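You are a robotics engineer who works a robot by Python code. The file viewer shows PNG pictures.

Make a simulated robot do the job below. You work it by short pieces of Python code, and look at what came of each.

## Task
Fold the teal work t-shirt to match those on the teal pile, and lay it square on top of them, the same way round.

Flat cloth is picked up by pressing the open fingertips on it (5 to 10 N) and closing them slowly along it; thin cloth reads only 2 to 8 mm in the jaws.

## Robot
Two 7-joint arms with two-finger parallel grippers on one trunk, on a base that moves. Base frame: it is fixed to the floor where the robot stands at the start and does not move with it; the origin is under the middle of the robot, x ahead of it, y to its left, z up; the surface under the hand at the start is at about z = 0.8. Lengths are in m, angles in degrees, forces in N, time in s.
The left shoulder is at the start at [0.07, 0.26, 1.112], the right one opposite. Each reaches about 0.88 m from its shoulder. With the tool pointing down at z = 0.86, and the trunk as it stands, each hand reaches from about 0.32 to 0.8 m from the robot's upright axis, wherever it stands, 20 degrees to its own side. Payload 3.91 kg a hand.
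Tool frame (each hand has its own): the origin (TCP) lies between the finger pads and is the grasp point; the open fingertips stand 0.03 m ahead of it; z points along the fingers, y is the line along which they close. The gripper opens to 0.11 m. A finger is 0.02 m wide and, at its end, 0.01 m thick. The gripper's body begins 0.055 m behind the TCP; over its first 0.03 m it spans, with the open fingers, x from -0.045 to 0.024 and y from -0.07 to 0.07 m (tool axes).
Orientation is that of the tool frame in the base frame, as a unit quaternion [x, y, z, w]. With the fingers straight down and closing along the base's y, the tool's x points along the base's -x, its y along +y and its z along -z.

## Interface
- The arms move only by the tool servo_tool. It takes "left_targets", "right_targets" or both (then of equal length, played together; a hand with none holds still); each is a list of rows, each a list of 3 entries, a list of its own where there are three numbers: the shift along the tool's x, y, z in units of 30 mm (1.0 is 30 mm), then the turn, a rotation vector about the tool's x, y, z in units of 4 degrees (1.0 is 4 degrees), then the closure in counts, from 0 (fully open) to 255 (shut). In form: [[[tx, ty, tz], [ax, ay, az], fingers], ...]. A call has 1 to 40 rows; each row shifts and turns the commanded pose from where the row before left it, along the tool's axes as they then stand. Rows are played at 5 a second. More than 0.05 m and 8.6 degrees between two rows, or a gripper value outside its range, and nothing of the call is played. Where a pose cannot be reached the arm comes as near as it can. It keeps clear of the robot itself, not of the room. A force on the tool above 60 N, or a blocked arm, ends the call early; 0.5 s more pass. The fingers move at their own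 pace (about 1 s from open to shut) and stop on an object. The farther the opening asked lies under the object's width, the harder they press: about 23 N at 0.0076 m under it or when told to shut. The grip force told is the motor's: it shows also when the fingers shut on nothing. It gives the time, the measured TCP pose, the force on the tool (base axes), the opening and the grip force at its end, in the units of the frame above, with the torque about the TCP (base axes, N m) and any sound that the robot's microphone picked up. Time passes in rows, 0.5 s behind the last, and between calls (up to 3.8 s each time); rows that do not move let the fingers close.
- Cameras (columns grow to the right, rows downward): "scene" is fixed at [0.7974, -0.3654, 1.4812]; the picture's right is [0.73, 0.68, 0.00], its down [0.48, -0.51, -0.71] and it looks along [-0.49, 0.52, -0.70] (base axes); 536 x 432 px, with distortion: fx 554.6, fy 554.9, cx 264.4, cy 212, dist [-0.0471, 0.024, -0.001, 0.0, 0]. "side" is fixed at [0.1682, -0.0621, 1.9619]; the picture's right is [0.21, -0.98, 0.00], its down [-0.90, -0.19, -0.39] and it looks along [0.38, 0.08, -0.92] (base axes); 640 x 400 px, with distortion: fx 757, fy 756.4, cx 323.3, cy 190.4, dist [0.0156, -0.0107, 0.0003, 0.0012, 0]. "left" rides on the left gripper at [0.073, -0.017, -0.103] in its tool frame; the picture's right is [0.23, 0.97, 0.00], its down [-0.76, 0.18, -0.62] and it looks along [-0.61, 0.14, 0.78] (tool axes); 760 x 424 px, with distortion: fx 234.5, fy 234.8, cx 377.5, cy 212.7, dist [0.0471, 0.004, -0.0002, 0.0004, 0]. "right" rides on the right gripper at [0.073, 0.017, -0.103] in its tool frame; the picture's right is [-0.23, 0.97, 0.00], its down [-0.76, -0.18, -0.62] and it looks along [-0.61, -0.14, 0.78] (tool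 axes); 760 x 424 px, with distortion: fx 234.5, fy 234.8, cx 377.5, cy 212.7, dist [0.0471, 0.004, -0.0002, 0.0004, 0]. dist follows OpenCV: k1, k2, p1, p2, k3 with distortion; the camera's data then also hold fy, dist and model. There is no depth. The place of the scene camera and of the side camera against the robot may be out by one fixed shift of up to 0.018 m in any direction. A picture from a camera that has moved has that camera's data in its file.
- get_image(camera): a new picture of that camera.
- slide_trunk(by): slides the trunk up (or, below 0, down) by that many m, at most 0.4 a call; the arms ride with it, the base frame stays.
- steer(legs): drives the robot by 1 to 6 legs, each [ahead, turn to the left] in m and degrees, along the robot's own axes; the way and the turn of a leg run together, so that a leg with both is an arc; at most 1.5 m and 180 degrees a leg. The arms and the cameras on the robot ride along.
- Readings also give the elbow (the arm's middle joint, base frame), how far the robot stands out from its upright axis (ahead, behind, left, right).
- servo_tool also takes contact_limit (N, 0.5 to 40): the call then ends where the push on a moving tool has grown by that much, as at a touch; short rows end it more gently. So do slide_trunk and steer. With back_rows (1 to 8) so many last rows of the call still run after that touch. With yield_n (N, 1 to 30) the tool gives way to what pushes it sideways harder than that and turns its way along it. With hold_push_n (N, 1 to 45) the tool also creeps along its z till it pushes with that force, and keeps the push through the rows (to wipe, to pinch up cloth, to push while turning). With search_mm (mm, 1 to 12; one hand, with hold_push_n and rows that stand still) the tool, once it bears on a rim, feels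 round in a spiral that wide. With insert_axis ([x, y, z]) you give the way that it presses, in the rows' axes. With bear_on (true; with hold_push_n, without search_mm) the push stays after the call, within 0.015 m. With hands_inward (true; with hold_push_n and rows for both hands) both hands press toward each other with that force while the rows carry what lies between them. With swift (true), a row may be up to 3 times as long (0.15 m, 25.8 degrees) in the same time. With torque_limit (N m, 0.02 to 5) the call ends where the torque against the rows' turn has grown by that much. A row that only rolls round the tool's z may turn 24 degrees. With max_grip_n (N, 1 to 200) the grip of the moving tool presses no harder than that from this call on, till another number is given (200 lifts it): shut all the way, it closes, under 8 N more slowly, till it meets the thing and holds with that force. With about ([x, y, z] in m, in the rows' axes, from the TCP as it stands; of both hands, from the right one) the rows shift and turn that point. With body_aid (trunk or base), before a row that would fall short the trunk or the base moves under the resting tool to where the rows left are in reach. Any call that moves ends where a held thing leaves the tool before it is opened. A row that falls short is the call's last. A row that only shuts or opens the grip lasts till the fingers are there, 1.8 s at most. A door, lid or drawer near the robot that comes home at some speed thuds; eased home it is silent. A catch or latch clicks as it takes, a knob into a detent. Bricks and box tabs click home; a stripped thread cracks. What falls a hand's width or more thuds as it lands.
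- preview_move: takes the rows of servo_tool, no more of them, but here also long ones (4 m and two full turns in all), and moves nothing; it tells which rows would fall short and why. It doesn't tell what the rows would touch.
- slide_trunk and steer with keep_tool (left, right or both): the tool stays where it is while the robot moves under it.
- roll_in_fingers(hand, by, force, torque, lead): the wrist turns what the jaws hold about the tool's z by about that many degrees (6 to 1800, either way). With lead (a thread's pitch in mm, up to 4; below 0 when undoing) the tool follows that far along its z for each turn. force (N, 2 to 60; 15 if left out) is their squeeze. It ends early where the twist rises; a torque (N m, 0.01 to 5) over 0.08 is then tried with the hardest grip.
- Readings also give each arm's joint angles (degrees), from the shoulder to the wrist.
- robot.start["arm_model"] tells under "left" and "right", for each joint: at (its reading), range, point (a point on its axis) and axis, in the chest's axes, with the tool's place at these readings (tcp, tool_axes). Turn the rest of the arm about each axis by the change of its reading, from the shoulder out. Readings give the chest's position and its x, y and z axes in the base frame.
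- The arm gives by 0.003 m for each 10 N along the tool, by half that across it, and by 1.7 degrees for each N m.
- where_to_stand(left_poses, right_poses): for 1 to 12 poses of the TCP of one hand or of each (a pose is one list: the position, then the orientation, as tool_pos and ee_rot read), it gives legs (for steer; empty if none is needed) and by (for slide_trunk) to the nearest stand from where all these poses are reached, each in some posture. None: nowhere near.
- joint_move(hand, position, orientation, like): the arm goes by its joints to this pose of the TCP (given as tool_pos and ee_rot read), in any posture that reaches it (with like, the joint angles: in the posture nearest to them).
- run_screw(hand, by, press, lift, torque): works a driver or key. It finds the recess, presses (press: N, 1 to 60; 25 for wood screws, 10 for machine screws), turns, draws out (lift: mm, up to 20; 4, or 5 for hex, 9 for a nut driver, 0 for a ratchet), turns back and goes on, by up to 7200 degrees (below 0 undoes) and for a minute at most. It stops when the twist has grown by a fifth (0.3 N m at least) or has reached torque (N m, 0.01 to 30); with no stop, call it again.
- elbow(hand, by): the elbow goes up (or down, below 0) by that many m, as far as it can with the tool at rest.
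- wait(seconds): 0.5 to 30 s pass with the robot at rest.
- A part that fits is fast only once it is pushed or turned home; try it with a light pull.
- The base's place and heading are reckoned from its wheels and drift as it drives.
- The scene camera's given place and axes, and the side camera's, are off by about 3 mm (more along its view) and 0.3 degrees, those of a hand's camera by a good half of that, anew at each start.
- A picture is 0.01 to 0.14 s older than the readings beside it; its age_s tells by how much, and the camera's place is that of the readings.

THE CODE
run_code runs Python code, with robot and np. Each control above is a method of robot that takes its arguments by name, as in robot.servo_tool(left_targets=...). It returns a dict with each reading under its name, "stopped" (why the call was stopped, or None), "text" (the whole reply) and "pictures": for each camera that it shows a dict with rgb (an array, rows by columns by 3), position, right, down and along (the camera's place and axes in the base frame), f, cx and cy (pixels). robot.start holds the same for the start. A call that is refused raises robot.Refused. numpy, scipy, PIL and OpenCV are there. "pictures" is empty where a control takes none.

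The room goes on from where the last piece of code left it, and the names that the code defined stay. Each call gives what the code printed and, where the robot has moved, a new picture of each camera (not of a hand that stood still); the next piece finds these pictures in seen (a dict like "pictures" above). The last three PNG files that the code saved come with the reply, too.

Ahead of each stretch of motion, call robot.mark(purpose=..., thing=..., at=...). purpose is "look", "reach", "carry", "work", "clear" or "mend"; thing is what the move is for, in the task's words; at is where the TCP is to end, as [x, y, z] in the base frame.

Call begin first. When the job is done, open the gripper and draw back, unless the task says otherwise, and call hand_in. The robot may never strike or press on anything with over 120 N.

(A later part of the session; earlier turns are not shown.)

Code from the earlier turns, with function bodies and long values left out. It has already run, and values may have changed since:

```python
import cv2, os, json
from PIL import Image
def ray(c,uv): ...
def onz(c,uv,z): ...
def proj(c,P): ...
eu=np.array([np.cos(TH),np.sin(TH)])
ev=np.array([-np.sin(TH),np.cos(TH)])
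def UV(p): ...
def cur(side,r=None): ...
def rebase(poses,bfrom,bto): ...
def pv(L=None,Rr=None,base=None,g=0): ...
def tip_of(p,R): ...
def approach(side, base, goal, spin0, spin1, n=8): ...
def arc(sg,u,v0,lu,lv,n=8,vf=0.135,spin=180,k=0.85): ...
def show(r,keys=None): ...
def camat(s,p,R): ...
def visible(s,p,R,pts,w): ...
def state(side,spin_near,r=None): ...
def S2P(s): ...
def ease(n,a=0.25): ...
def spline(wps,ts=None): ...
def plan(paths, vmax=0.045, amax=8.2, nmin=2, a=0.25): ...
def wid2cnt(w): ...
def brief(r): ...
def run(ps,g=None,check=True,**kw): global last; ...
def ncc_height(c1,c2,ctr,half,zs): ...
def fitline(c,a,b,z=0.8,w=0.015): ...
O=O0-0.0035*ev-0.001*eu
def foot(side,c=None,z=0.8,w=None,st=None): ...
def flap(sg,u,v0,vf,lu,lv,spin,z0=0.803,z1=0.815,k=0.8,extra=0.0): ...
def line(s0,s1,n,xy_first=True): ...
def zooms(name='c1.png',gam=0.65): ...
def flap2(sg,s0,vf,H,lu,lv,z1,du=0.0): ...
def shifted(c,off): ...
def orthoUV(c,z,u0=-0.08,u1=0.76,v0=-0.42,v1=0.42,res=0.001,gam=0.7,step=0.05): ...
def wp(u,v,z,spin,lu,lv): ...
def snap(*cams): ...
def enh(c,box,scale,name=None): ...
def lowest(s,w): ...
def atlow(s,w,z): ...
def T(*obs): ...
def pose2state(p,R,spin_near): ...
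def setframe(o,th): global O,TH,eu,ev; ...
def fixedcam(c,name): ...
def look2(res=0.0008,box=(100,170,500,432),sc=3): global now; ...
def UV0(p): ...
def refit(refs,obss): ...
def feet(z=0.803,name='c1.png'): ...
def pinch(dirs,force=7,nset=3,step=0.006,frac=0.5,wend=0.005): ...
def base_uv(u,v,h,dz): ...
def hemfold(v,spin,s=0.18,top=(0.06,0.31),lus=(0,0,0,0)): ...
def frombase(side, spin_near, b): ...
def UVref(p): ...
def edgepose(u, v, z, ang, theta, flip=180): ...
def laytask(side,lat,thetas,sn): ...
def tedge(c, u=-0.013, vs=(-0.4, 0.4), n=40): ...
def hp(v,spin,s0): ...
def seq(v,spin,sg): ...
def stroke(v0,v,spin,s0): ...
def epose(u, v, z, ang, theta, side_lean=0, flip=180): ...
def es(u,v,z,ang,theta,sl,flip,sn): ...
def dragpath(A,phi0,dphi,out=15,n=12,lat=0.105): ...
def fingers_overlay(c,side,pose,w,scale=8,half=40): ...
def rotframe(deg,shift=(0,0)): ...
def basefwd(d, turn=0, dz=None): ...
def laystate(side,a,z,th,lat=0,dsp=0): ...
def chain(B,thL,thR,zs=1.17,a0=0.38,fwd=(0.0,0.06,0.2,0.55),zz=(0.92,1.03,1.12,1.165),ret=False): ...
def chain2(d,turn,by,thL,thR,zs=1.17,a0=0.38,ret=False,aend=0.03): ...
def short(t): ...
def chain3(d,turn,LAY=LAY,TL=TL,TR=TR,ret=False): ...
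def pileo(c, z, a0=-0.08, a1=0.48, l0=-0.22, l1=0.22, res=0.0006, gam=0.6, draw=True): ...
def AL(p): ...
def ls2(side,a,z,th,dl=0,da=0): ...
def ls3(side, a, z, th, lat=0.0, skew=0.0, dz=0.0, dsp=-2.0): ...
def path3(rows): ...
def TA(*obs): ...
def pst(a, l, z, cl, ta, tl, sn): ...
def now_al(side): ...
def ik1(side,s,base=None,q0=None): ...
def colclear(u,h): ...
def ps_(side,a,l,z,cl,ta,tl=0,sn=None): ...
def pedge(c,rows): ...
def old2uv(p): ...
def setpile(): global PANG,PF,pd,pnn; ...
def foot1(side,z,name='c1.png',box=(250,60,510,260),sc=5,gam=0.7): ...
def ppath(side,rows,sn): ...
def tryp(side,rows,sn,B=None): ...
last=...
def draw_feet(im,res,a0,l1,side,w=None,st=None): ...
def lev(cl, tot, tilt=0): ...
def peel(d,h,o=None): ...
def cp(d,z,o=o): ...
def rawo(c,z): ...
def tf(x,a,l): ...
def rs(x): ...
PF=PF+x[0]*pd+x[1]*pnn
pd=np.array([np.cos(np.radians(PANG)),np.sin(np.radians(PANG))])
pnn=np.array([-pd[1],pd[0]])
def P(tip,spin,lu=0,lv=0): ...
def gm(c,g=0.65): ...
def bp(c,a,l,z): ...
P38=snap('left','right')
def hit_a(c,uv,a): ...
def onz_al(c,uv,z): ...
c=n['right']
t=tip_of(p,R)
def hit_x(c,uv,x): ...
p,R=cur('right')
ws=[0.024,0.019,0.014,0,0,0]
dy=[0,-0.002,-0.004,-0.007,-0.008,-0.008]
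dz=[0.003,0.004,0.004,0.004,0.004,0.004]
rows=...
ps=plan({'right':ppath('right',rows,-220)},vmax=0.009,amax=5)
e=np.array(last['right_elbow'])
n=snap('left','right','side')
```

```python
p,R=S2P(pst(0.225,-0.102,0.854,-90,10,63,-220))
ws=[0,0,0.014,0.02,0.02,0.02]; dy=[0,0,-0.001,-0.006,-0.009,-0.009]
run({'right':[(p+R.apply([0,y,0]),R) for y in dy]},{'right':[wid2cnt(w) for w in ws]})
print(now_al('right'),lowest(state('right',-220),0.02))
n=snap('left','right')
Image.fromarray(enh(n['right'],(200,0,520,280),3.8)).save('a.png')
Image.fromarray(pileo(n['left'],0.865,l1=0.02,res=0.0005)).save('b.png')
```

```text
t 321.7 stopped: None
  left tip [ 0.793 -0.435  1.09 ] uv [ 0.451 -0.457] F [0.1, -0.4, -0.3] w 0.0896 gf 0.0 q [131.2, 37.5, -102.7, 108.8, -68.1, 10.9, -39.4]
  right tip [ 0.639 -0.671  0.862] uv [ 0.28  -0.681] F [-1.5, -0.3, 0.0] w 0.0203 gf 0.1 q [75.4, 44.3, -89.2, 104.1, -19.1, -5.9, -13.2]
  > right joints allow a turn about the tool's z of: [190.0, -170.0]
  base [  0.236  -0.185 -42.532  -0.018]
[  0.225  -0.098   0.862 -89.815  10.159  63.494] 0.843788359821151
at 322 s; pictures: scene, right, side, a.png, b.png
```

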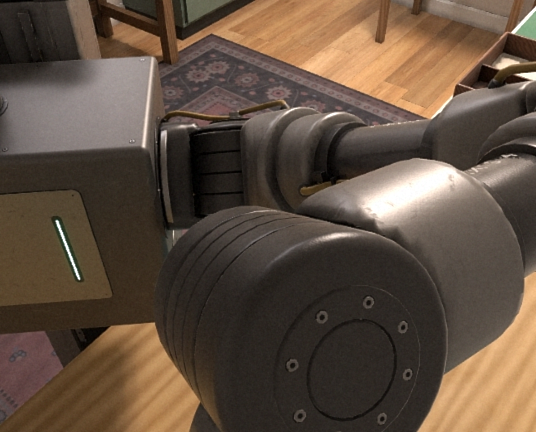

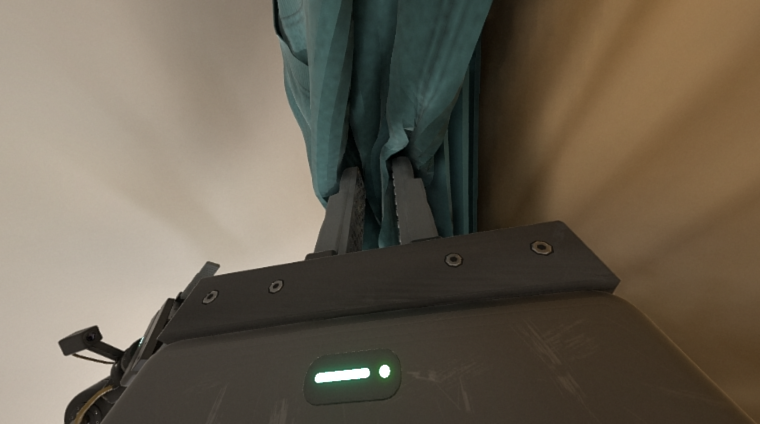

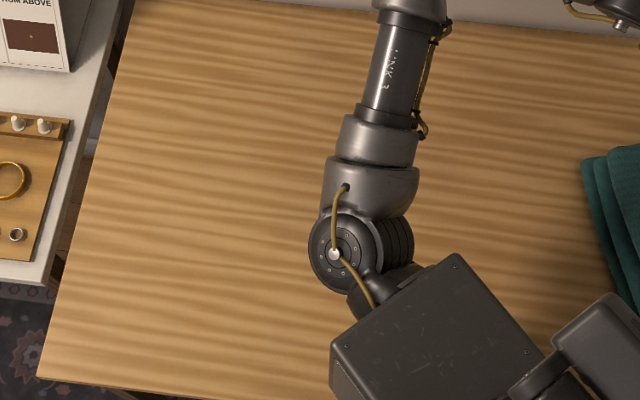

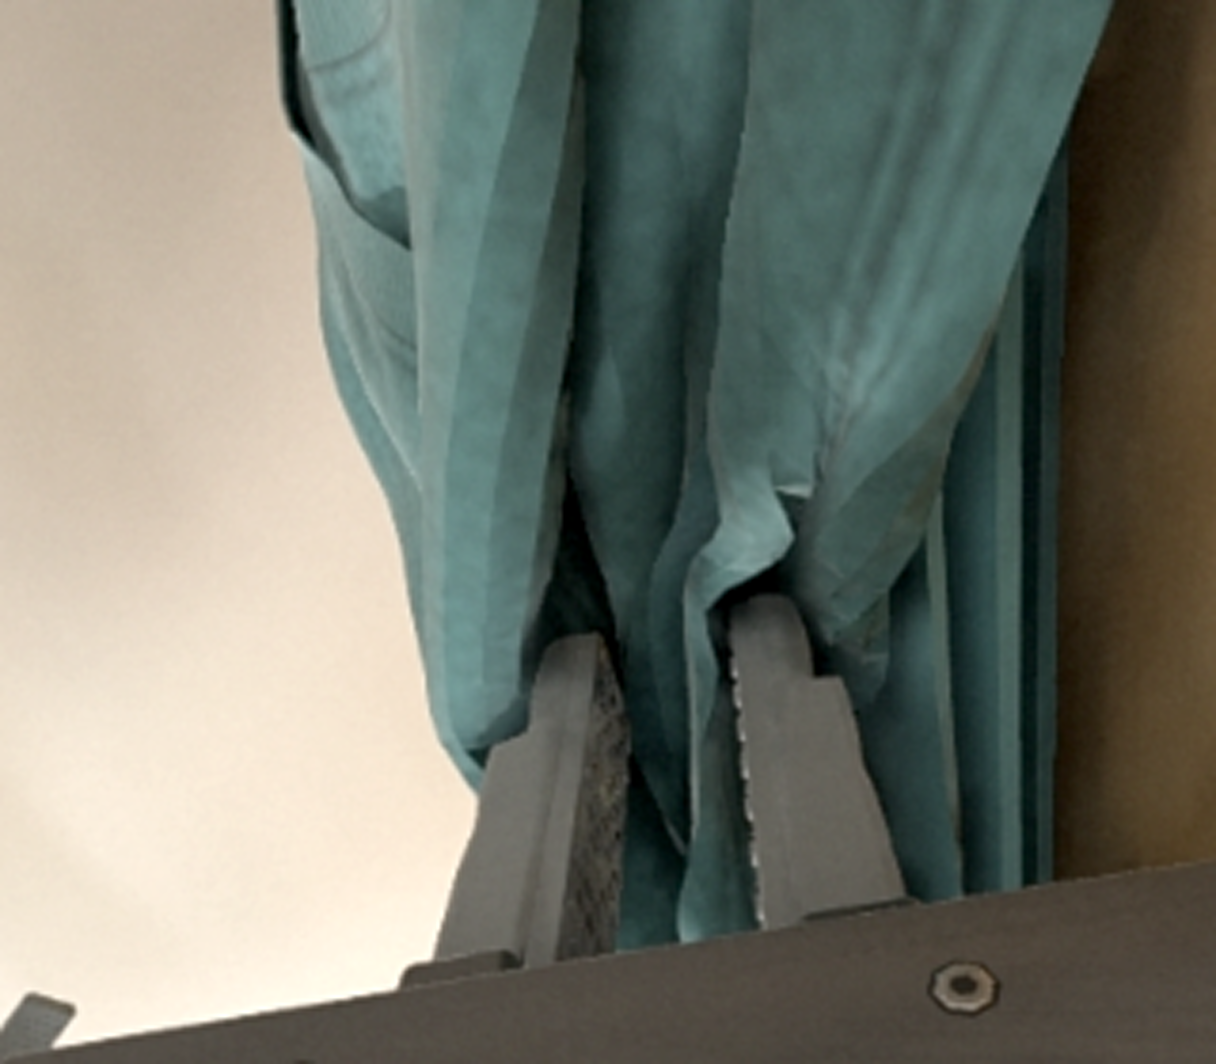

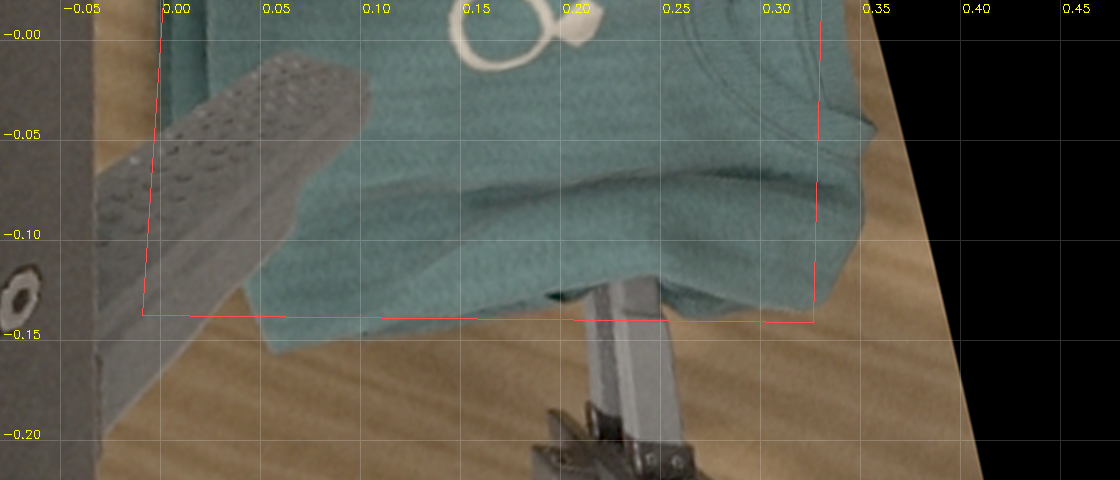

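```python
rows=[(0.225,-0.092,0.864,-90,10,64),(0.225,-0.085,0.866,-90,10,65),(0.225,-0.080,0.867,-90,10,66),(0.225,-0.080,0.867,-90,10,66),(0.225,-0.080,0.867,-90,10,66),
      (0.224,-0.105,0.871,-90,10,66),(0.222,-0.150,0.875,-90,10,65),(0.220,-0.195,0.881,-90,10,62),(0.218,-0.222,0.895,-90,10,57),(0.217,-0.230,0.905,-90,10,54)]
PR=[S2P(pst(*r,-220)) for r in rows]
print([round(lowest(pst(*r,-220),0.026),3) for r in rows])
run({'right':PR},{'right':wid2cnt(0.026)})
print(now_al('right'))
n=snap('left','right','side'); P40=n
Image.fromarray(enh(n['right'],(200,0,520,280),3.8)).save('a.png')
Image.fromarray(pileo(n['left'],0.855,res=0.0005)).save('b.png')
```

```text
[np.float64(0.843), np.float64(0.845), np.float64(0.846), np.float64(0.846), np.float64(0.846), np.float64(0.85), np.float64(0.854), np.float64(0.86), np.float64(0.875), np.float64(0.886)]
t 324.1 stopped: None
  left tip [ 0.793 -0.435  1.09 ] uv [ 0.452 -0.457] F [0.0, -0.6, -0.4] w 0.0896 gf 0.0 q [131.3, 37.4, -102.7, 108.7, -68.1, 11.0, -39.4]
  right tip [ 0.512 -0.712  0.905] uv [ 0.151 -0.713] F [-0.9, -0.5, -0.4] w 0.0263 gf 0.1 q [85.8, 62.1, -88.4, 118.5, -34.8, -1.5, -6.5]
  > right joints allow a turn about the tool's z of: [180.0, -160.0]
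  base [  0.236  -0.185 -42.524  -0.019]
[  0.218  -0.23    0.905 -89.898   9.61   53.935]
at 324 s; pictures: scene, right, side, a.png, b.png
```

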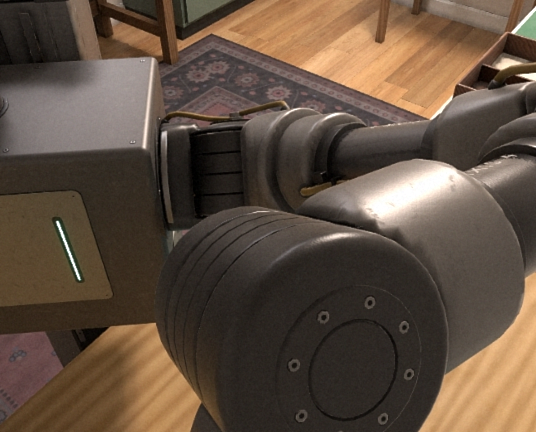

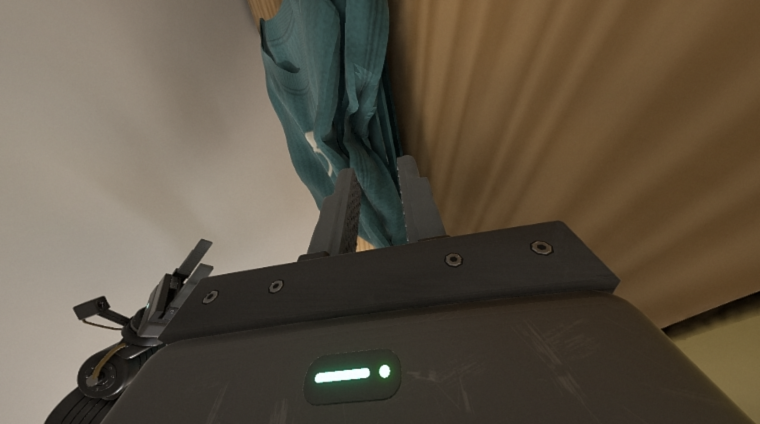

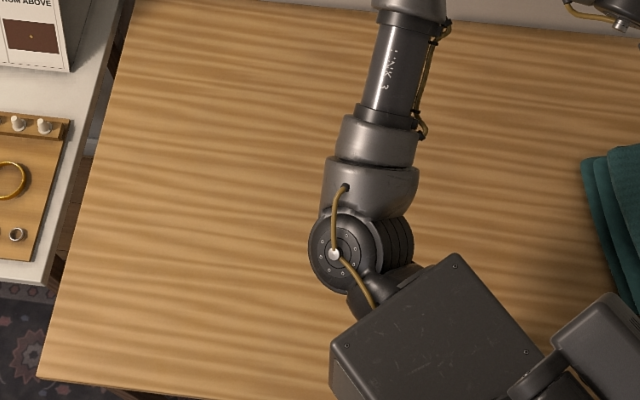

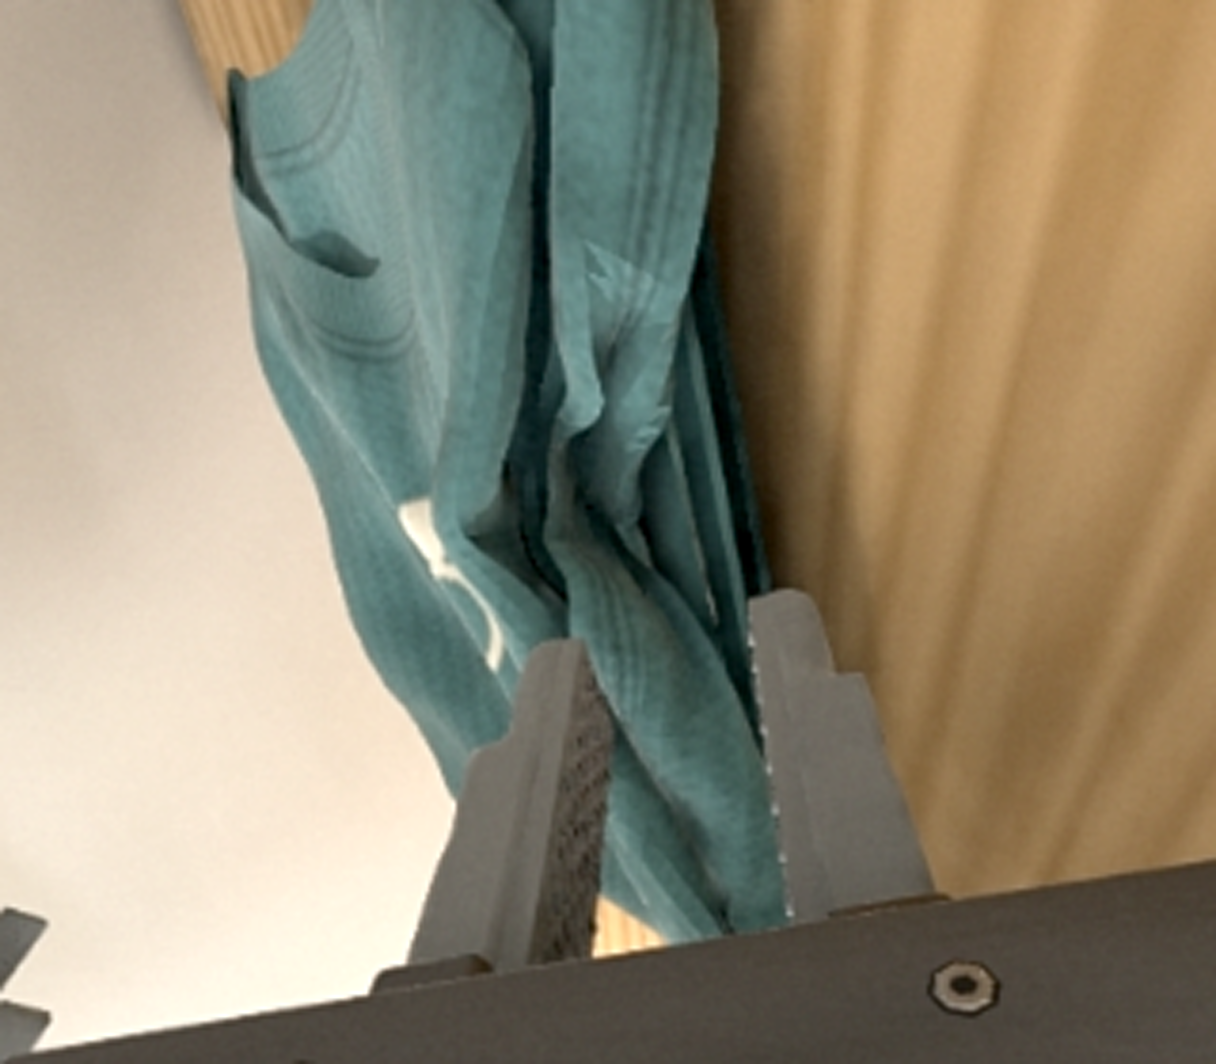

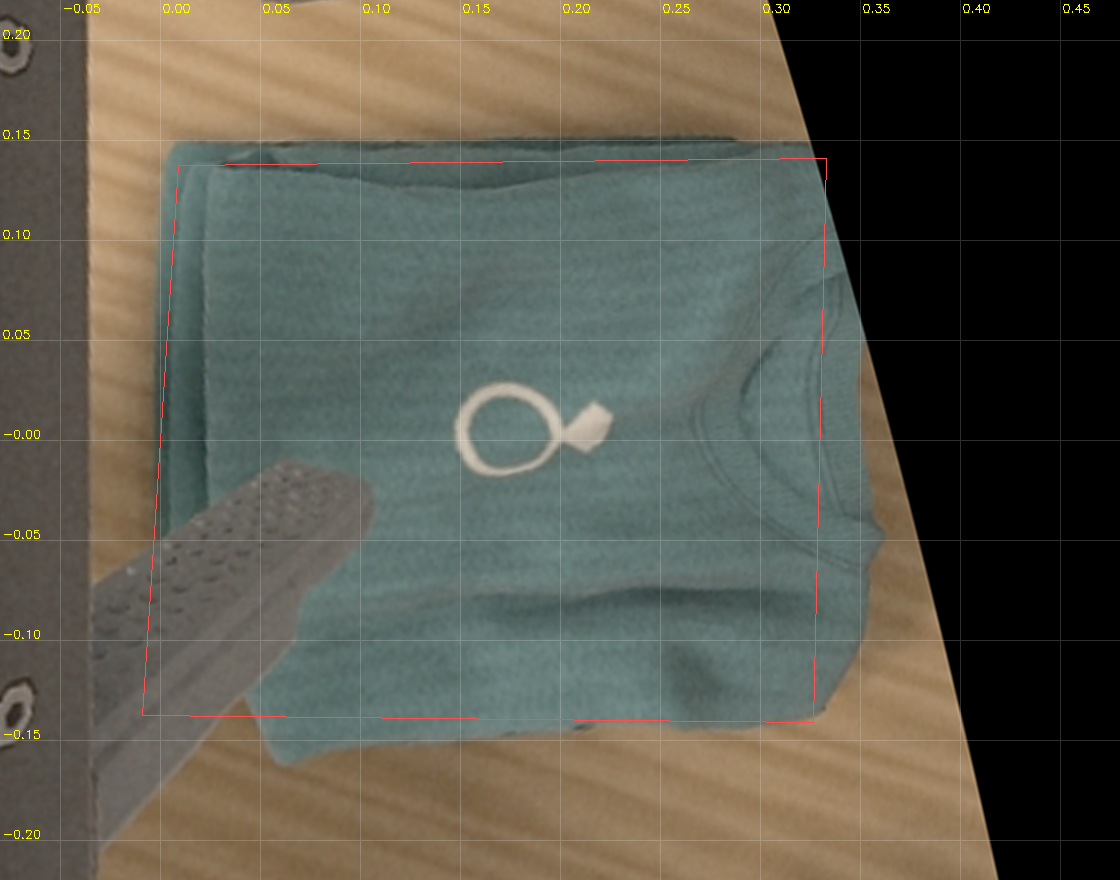

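```python
cL,cR=P40['left'],P40['right']; print('camR',AL(UV(cR['position'])),cR['position'][2],'camL',AL(UV(cL['position'])),cL['position'][2])
def side_view(c,l,a0=-0.02,a1=0.40,z0=0.79,z1=0.93,res=0.0003):
    aa,zz=np.meshgrid(np.arange(a0,a1,res),np.arange(z1,z0,-res))
    q=PF+aa[...,None]*pd+l*pnn
    X=np.concatenate([O+q[...,:1]*eu+q[...,1:]*ev,zz[...,None]],-1)
    uv=proj(c,X.reshape(-1,3)).reshape(aa.shape+(2,)).astype(np.float32)
    im=cv2.remap((255*(c['rgb']/255.)**0.55).astype(np.uint8),uv[...,0],uv[...,1],cv2.INTER_CUBIC); ov=im.copy()
    for a in np.arange(0,a1,0.05):
        x=int((a-a0)/res); cv2.line(ov,(x,0),(x,im.shape[0]),(255,255,255),1)
        for I in (im,ov): cv2.putText(I,'%.2f'%a,(x+2,12),0,0.4,(255,255,0),1)
    for z in np.arange(0.80,z1,0.02):
        y=int((z1-z)/res); cv2.line(ov,(0,y),(im.shape[1],y),(255,255,255),1)
        for I in (im,ov): cv2.putText(I,'%.2f'%z,(2,y-2),0,0.4,(255,255,0),1)
    return cv2.addWeighted(im,0.82,ov,0.18,0)
Image.fromarray(np.vstack([side_view(cR,-0.135),side_view(P38['right'],-0.135)])).save('a.png')
# top edge of the near side: left camera's outline against the right camera's line
for a_,l_ in ((0.15,-0.149),(0.2,-0.144),(0.235,-0.143),(0.28,-0.144),(0.32,-0.139)):
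    uv=bp(cL,a_,l_,0.855); print([np.r_[AL(UV(onz(cL,uv,z))),z].round(3).tolist() for z in (0.86,0.87,0.88,0.89)])
im=enh(cR,(240,0,440,260),5)
for a_,l_ in ((0.1,-0.152),(0.15,-0.149),(0.2,-0.144),(0.235,-0.143),(0.28,-0.144),(0.32,-0.139)):
    uv=bp(cL,a_,l_,0.855)
    for z,col in ((0.85,(0,0,255)),(0.86,(0,255,0)),(0.87,(255,255,0)),(0.88,(255,128,0)),(0.89,(255,0,0))):
        q=(proj(cR,onz(cL,uv,z)[None])[0]-[240,0]+0.5)*5; cv2.circle(im,(int(q[0]),int(q[1])),4,col,-1)
Image.fromarray(im).save('b.png')
print('gem',TA((cL,bp(cL,0.213,0.006,0.855)),(cR,(200+420/3.8,525/3.8))))
```

```text
camR [ 0.277 -0.354] 0.9742 camL [0.048 0.15 ] 1.2418
[[0.149, -0.145, 0.86], [0.146, -0.137, 0.87], [0.143, -0.13, 0.88], [0.141, -0.122, 0.89]]
[[0.198, -0.14, 0.86], [0.194, -0.133, 0.87], [0.19, -0.125, 0.88], [0.186, -0.117, 0.89]]
[[0.233, -0.139, 0.86], [0.228, -0.132, 0.87], [0.223, -0.124, 0.88], [0.218, -0.117, 0.89]]
[[0.277, -0.14, 0.86], [0.271, -0.133, 0.87], [0.265, -0.125, 0.88], [0.259, -0.117, 0.89]]
[[0.316, -0.135, 0.86], [0.309, -0.128, 0.87], [0.302, -0.12, 0.88], [0.295, -0.113, 0.89]]
gem (array([0.206, 0.011, 0.869]), np.float64(1.1))
at 324 s; pictures: a.png, b.png
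```

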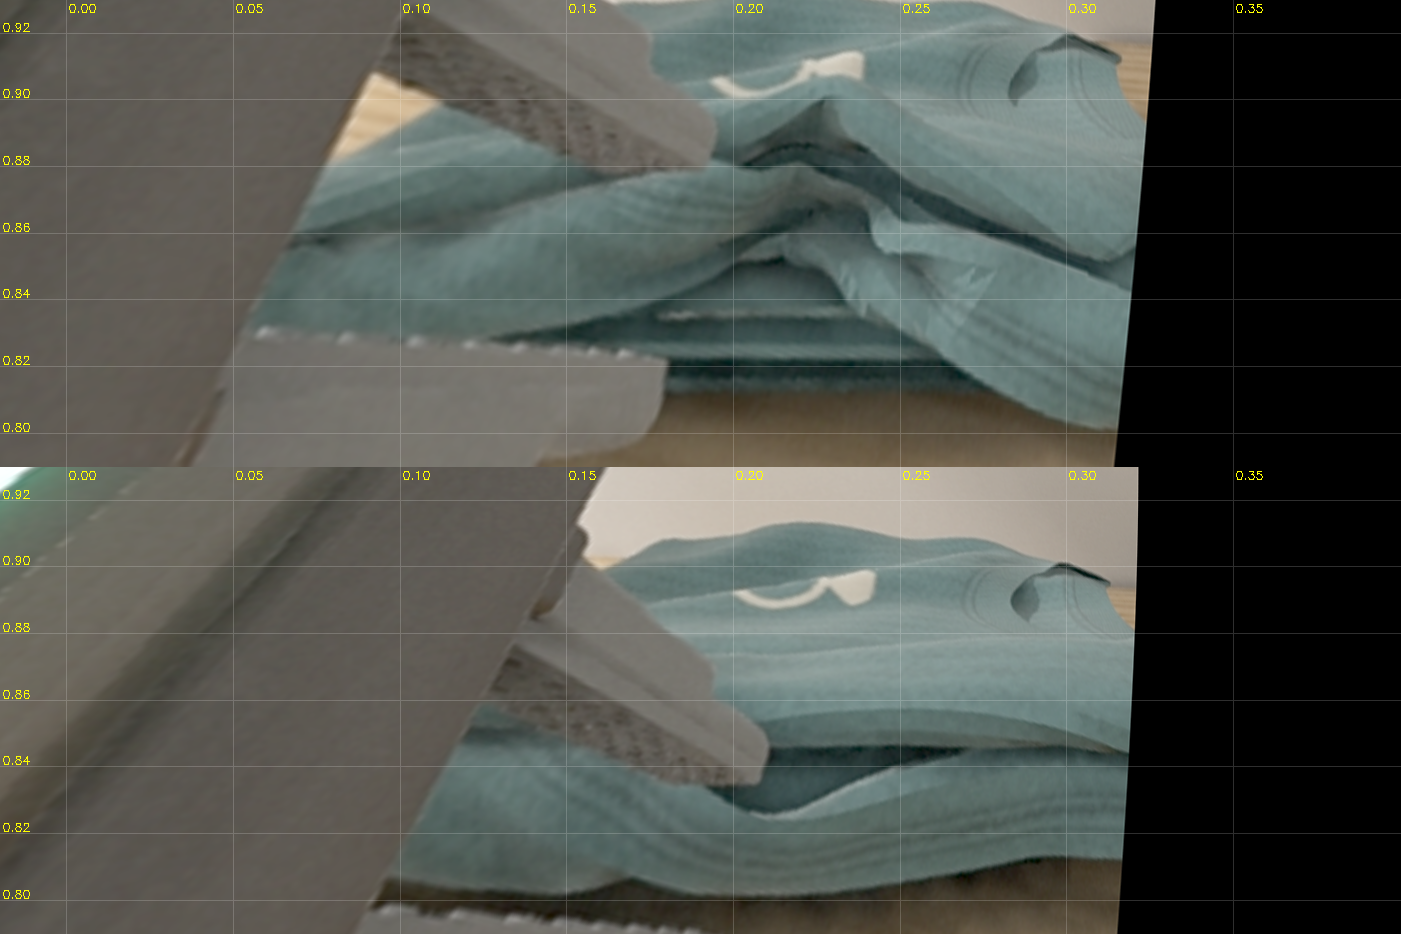

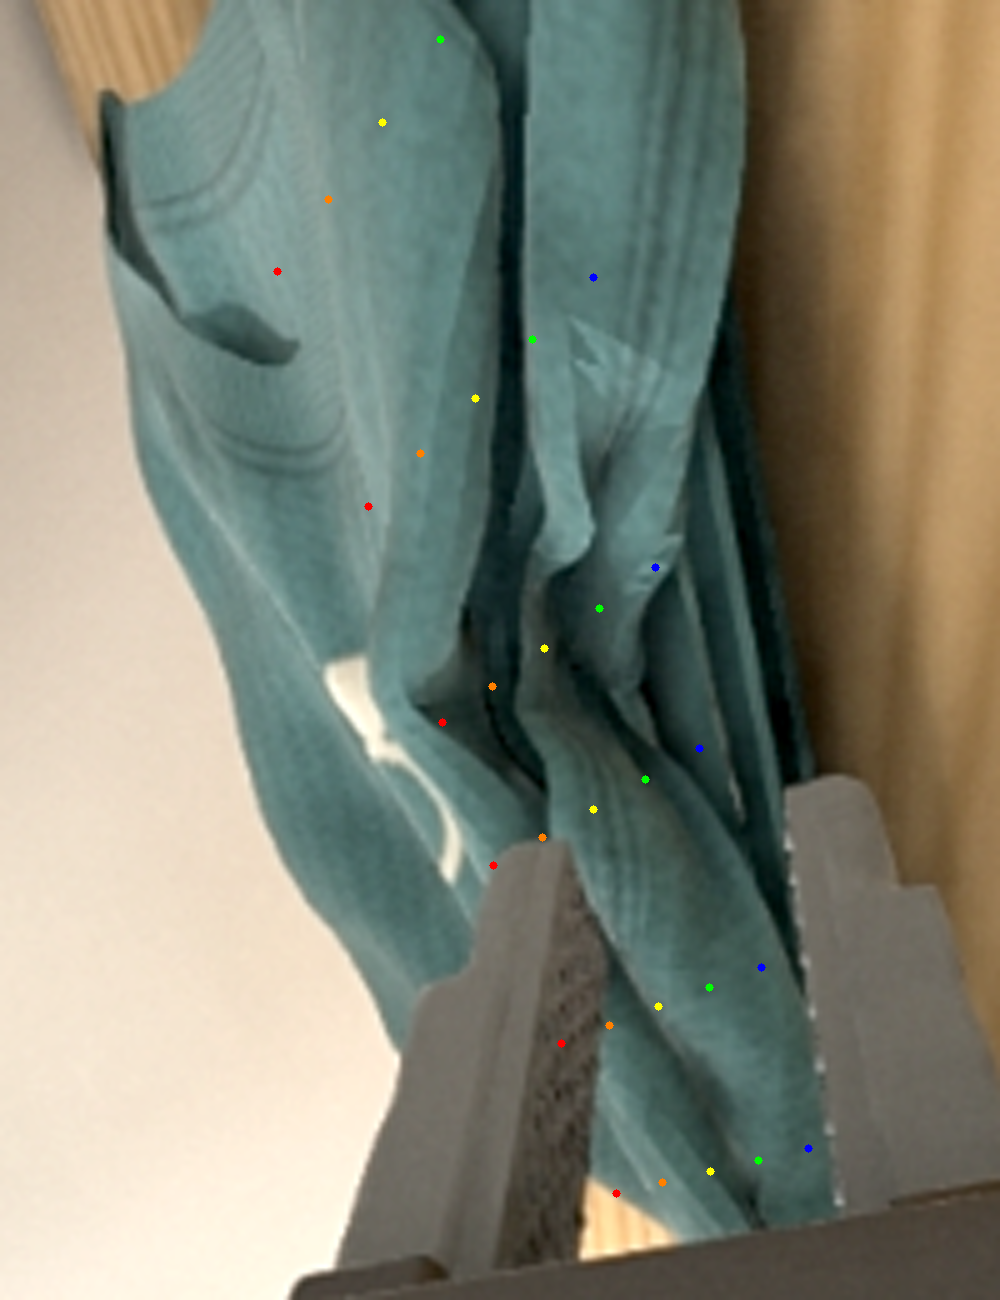

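```python
rows=[(0.218,-0.175,0.93,-90,10,38),(0.219,-0.105,0.93,-90,8,18),(0.220,-0.090,0.906,-90,6,12)]
ps=plan({'right':ppath('right',rows,-220)},vmax=0.03,amax=8.2); print(len(ps['right']))
s1=pst(0.220,-0.106,0.856,-90,6,10,-220)
robot.mark(purpose='work',thing='teal work t-shirt (smooth the near edge)',at=[float(x) for x in S2P(s1)[0]])
r=run(ps,{'right':wid2cnt(0.02)})
if r:
    run({'right':line(state('right',-220),s1,9)},contact_limit=3)
print(now_al('right'),lowest(state('right',-220),0.02))
n=snap('left','right')
Image.fromarray(enh(n['right'],(120,0,600,280),2.8)).save('a.png')
Image.fromarray(pileo(n['left'],0.855,res=0.0005)).save('b.png')
```

```text
9
t 326.3 stopped: None
  left tip [ 0.794 -0.435  1.09 ] uv [ 0.452 -0.457] F [0.0, -0.7, -0.2] w 0.0896 gf 0.1 q [131.4, 37.4, -102.7, 108.6, -68.2, 11.1, -39.5]
  right tip [ 0.645 -0.664  0.906] uv [ 0.287 -0.675] F [-0.6, -0.9, -0.4] w 0.0203 gf 0.2 q [108.4, 12.0, -104.6, 80.3, -70.6, 12.4, 7.6]
  > right joints allow a turn about the tool's z of: [170.0, -200.0]
  base [  0.236  -0.185 -42.54   -0.019]
t 328.8 stopped: None
  left tip [ 0.793 -0.435  1.09 ] uv [ 0.452 -0.457] F [0.0, -0.6, -0.5] w 0.0896 gf 0.0 q [131.4, 37.4, -102.7, 108.7, -68.2, 11.1, -39.4]
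  right tip [ 0.628 -0.669  0.856] uv [ 0.27  -0.679] F [-0.4, -0.8, 1.2] w 0.0202 gf 0.0 q [104.1, 13.4, -106.2, 83.2, -69.3, 8.0, 8.1]
  > right joints allow a turn about the tool's z of: [170.0, -200.0]
  base [  0.236  -0.185 -42.532  -0.019]
[  0.219  -0.107   0.856 -89.856   6.103  10.13 ] 0.851682593817064
at 329 s; pictures: scene, right, side, a.png, b.png
```

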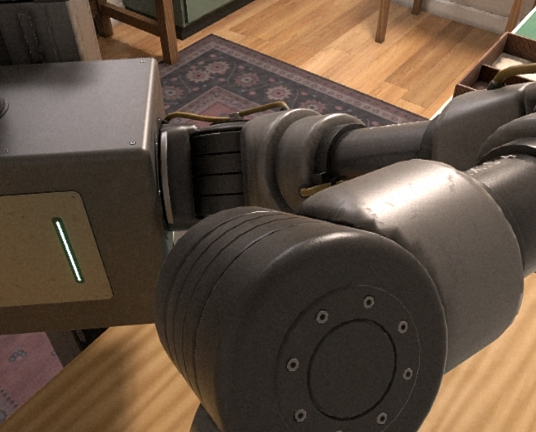

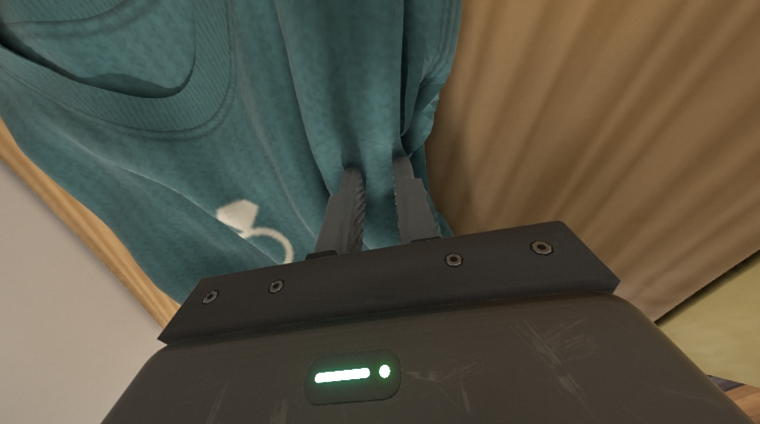

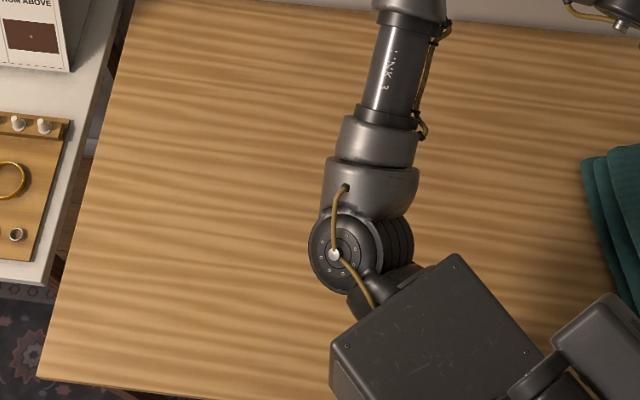

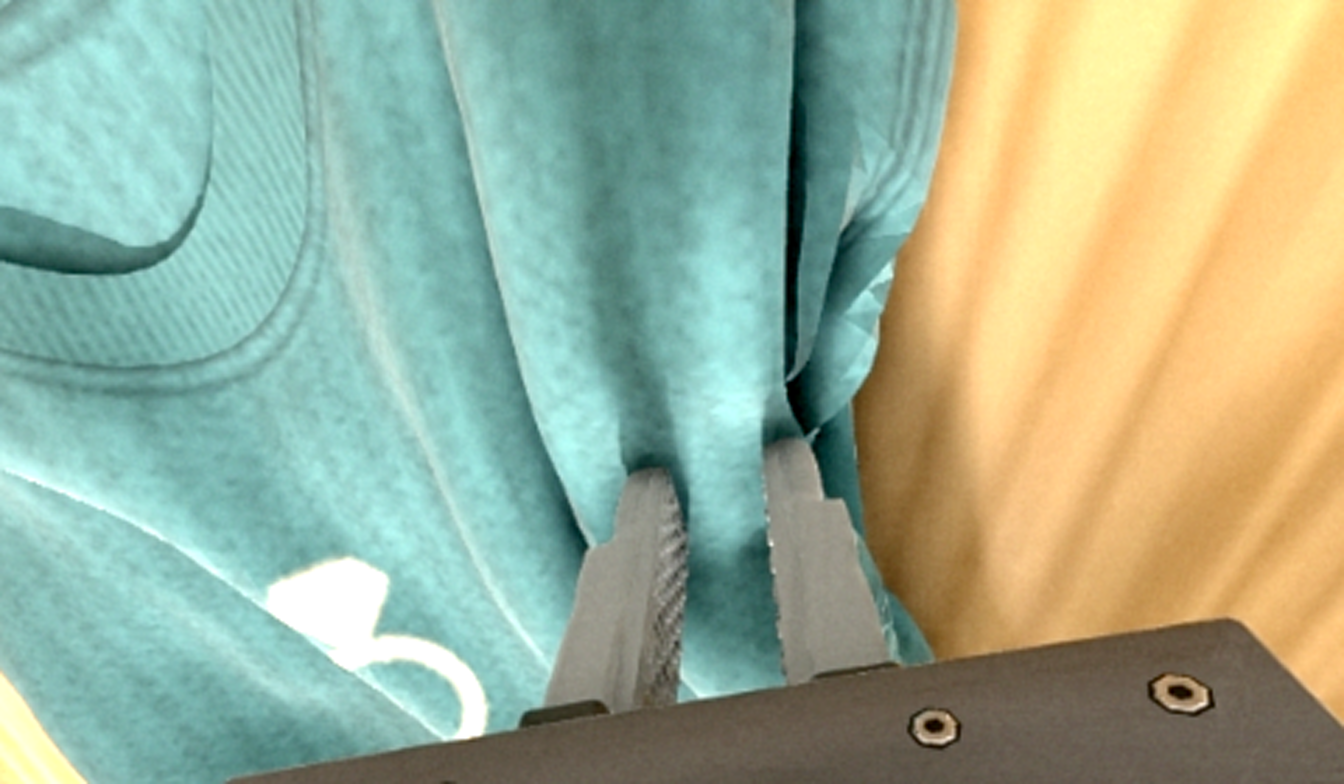

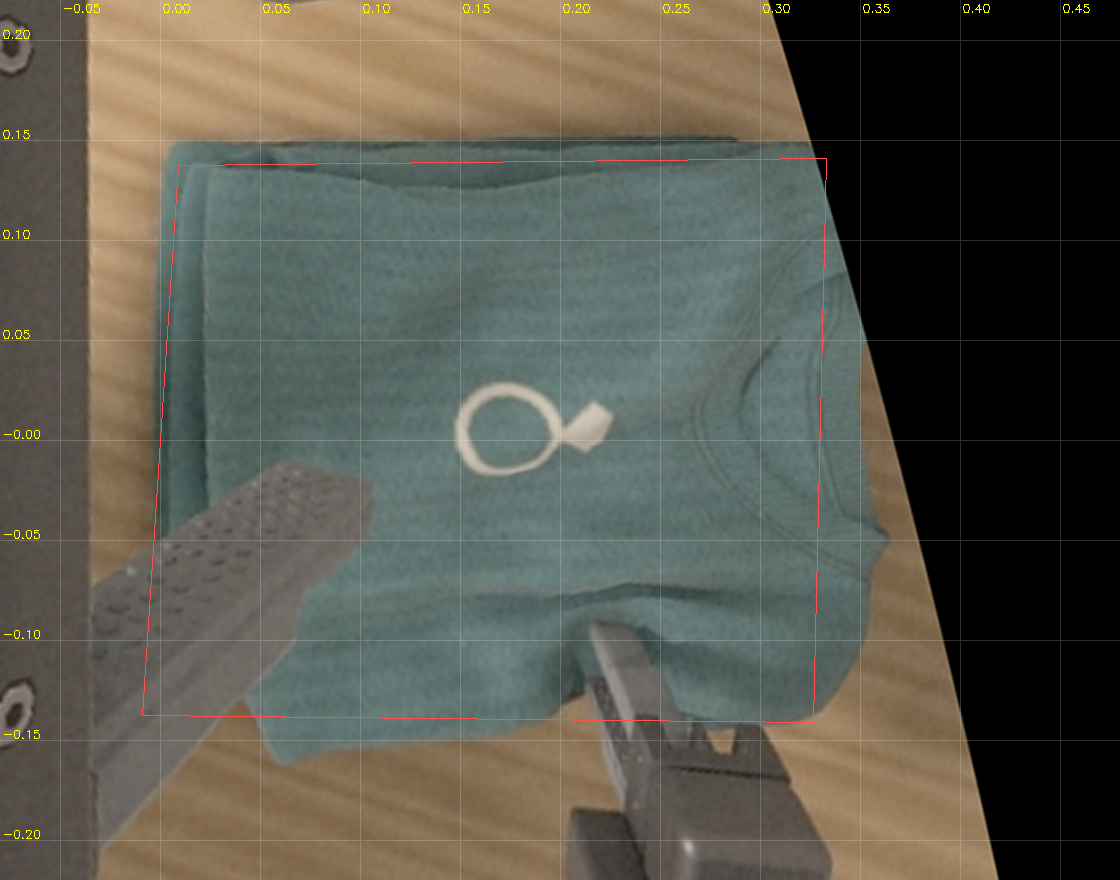

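```python
rows=[(0.219,-0.108,0.8585,-90,6,10),(0.219,-0.113,0.859,-90,6,10),(0.219,-0.119,0.8585,-90,6,10),(0.219,-0.124,0.858,-90,6,10),(0.219,-0.127,0.857,-90,6,10),(0.219,-0.127,0.857,-90,6,10),
      (0.219,-0.128,0.868,-90,6,10),(0.218,-0.131,0.892,-90,8,11),(0.216,-0.140,0.922,-90,11,13),(0.214,-0.150,0.946,-90,14,15),(0.213,-0.155,0.956,-90,15,16)]
PR=[S2P(pst(*r,-220)) for r in rows]
run({'right':PR},{'right':[wid2cnt(0.02)]*8+[wid2cnt(w) for w in (0.04,0.06,0.07)]})
print(now_al('right'))
n=snap('left','right','side'); P41=n
Image.fromarray(enh(n['right'],(150,0,560,290),3)).save('a.png')
Image.fromarray(pileo(n['left'],0.855,res=0.0005)).save('b.png')
Image.fromarray(pileo(n['right'],0.855,res=0.0005)).save('c.png')
```

```text
t 331.5 stopped: None
  left tip [ 0.793 -0.435  1.09 ] uv [ 0.451 -0.457] F [-0.1, -0.5, -0.3] w 0.0896 gf 0.0 q [131.2, 37.5, -102.7, 108.8, -68.0, 10.9, -39.4]
  right tip [ 0.581 -0.681  0.956] uv [ 0.222 -0.687] F [-0.6, -0.5, -0.2] w 0.0703 gf 0.0 q [116.4, 23.5, -104.5, 103.0, -70.1, 4.5, 19.4]
  > right joints allow a turn about the tool's z of: [150.0, -200.0]
  base [  0.236  -0.185 -42.532  -0.018]
[  0.213  -0.155   0.956 -90.19   14.866  15.563]
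at 332 s; pictures: scene, right, side, a.png, b.png, c.png
```

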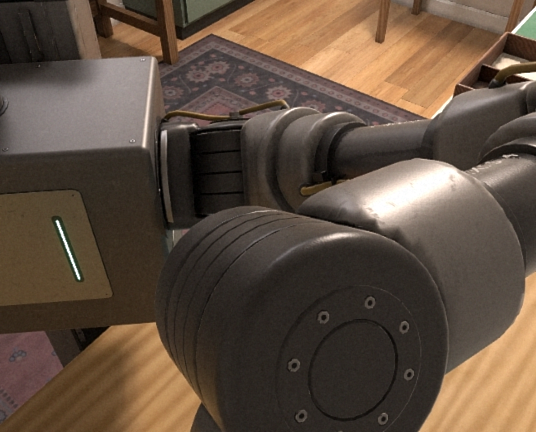

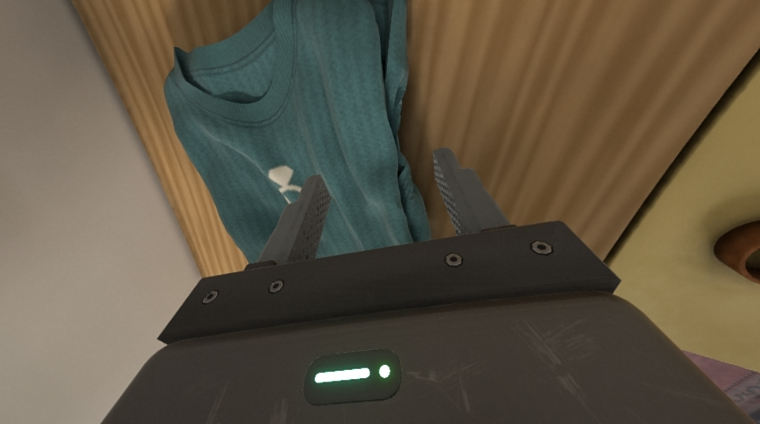

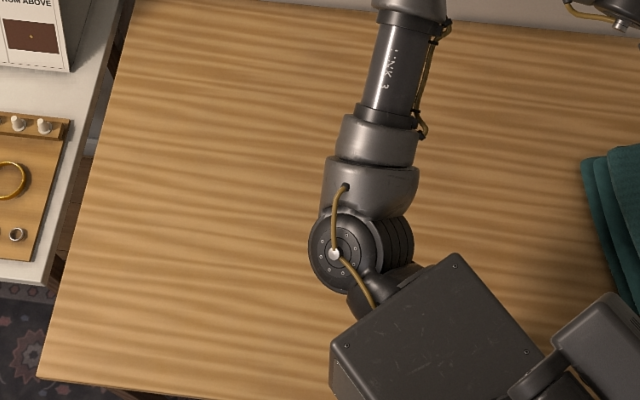

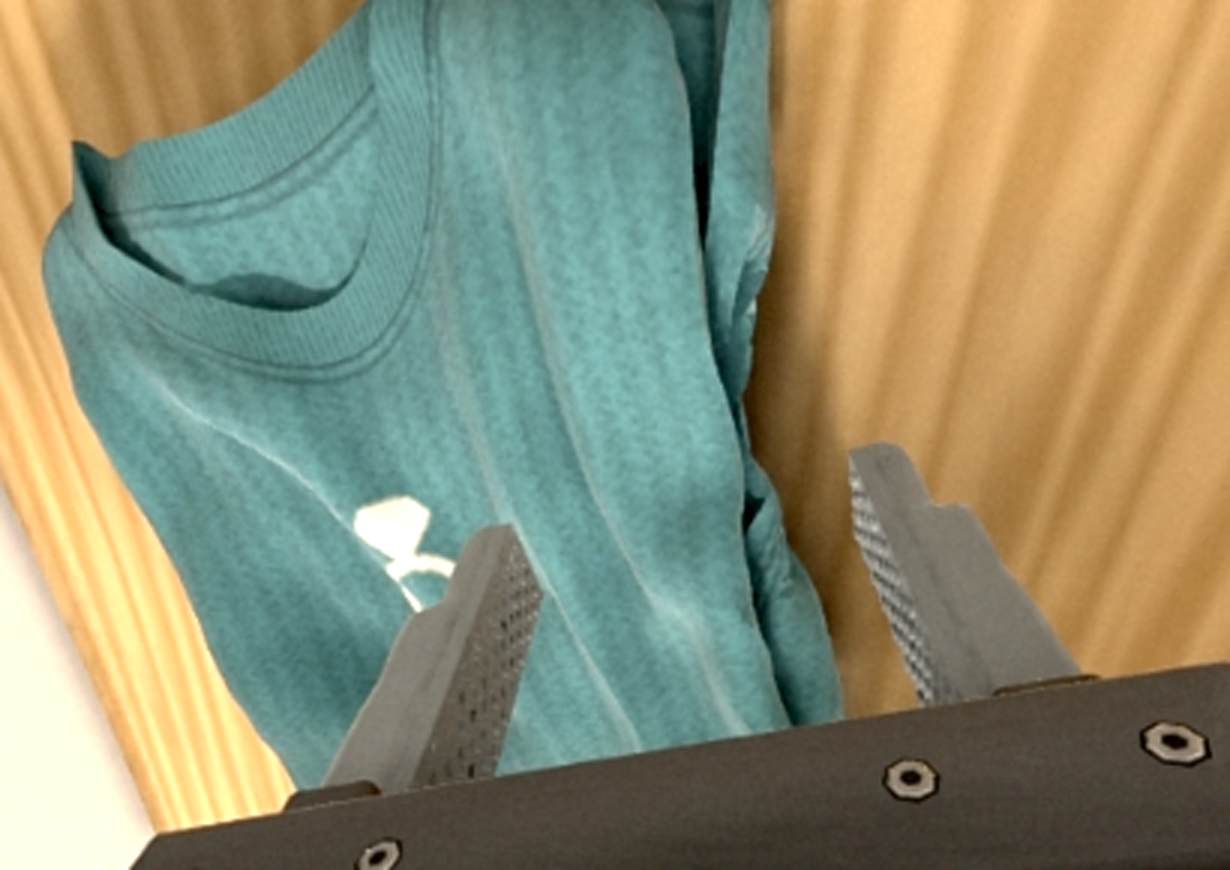

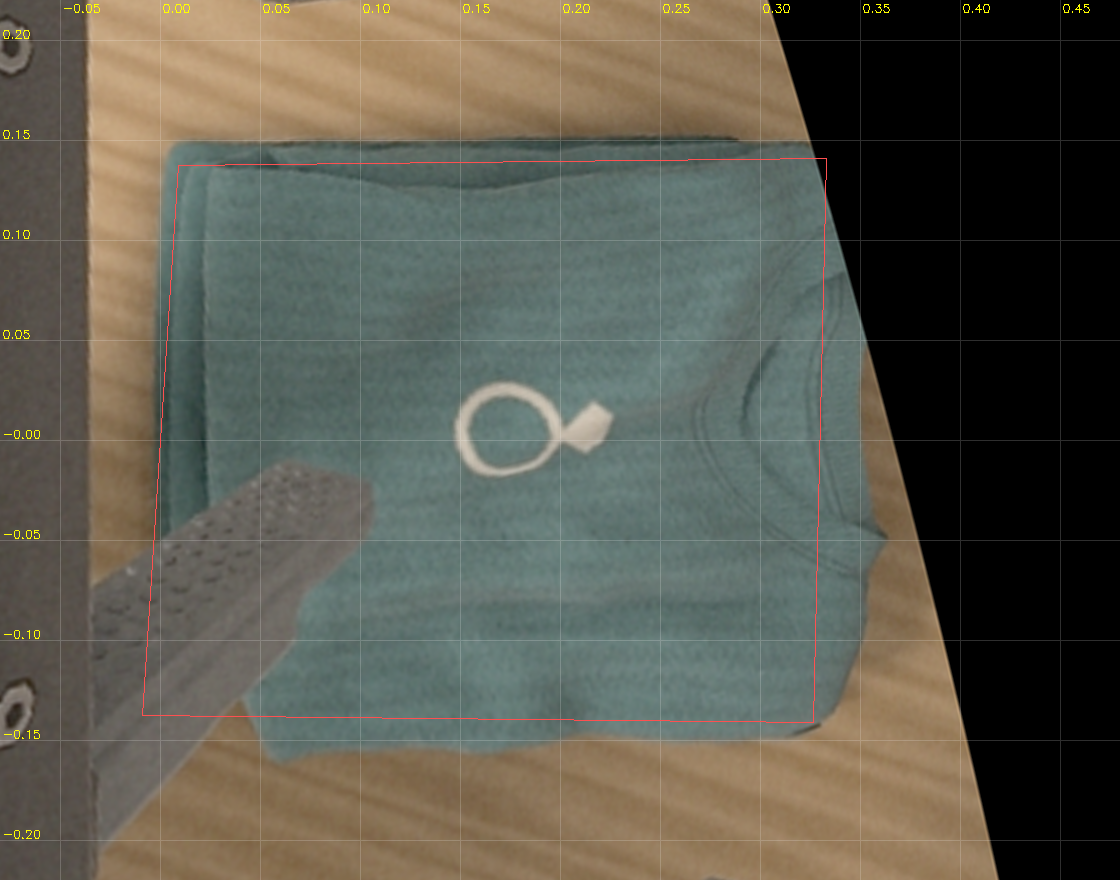

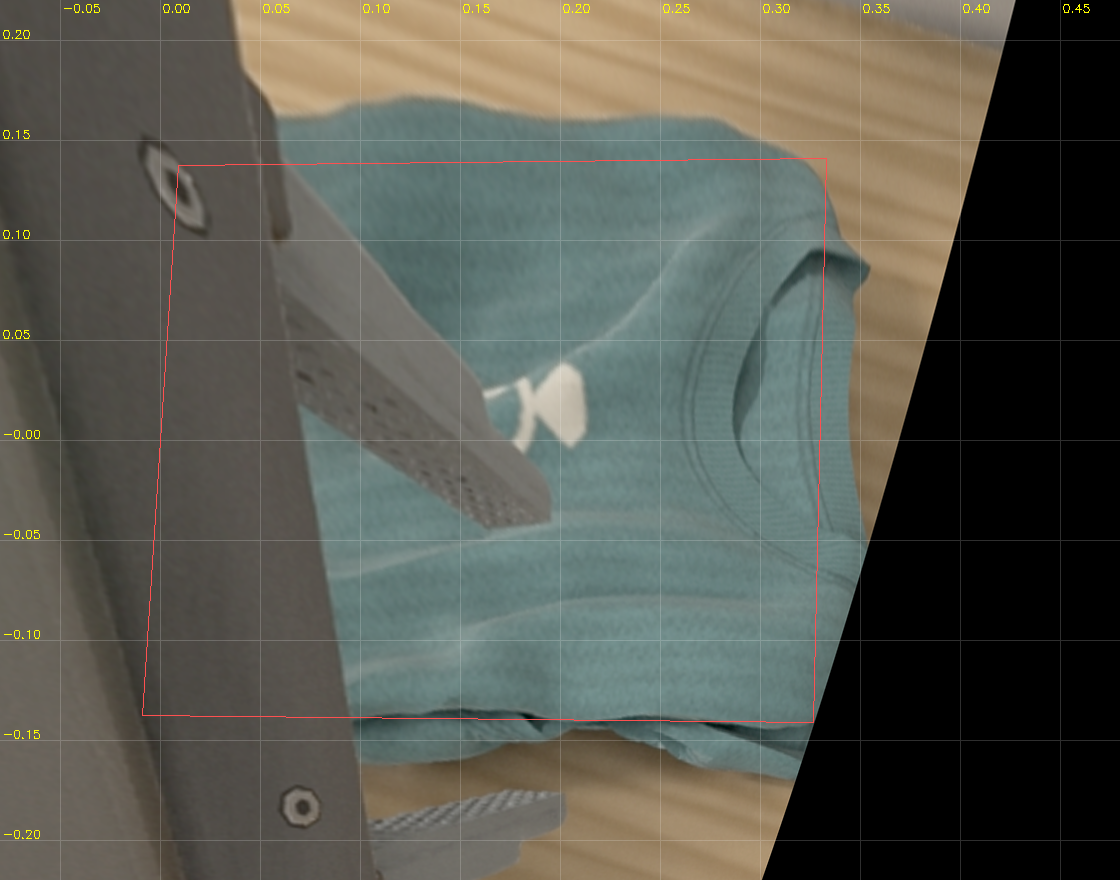

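```python
rows=[(0.225,-0.17,1.02,-88,30,8)]
print(tryp('right',rows,-220))
ps=plan({'right':ppath('right',rows,-220)},vmax=0.03)
robot.mark(purpose='clear',thing='teal work t-shirt',at=[float(x) for x in ps['right'][-1][0]])
run(ps,{'right':wid2cnt(0.09)})
print(now_al('right'))
n=snap('left','right','side'); P42=n
print('cam',AL(UV(n['right']['position'])),n['right']['position'][2])
Image.fromarray(enh(n['right'],(150,0,490,290),3.6)).save('a.png')
Image.fromarray(pileo(n['right'],0.845,res=0.0005)).save('c.png')
```

```text
OK
t 333.4 stopped: None
  left tip [ 0.793 -0.435  1.09 ] uv [ 0.452 -0.457] F [0.1, -0.6, -0.3] w 0.0896 gf 0.0 q [131.3, 37.4, -102.7, 108.8, -68.1, 11.0, -39.4]
  right tip [ 0.572 -0.697  1.021] uv [ 0.211 -0.702] F [-1.0, -0.6, -0.5] w 0.0902 gf 0.0 q [132.9, 13.7, -118.1, 106.2, -69.1, 5.3, 24.6]
  > right joints allow a turn about the tool's z of: [150.0, -200.0]
  base [  0.236  -0.185 -42.532  -0.018]
[  0.225  -0.169   1.021 -87.989  29.917   8.007]
cam [ 0.222 -0.205] 1.1693
at 333 s; pictures: scene, right, side, a.png, c.png
```

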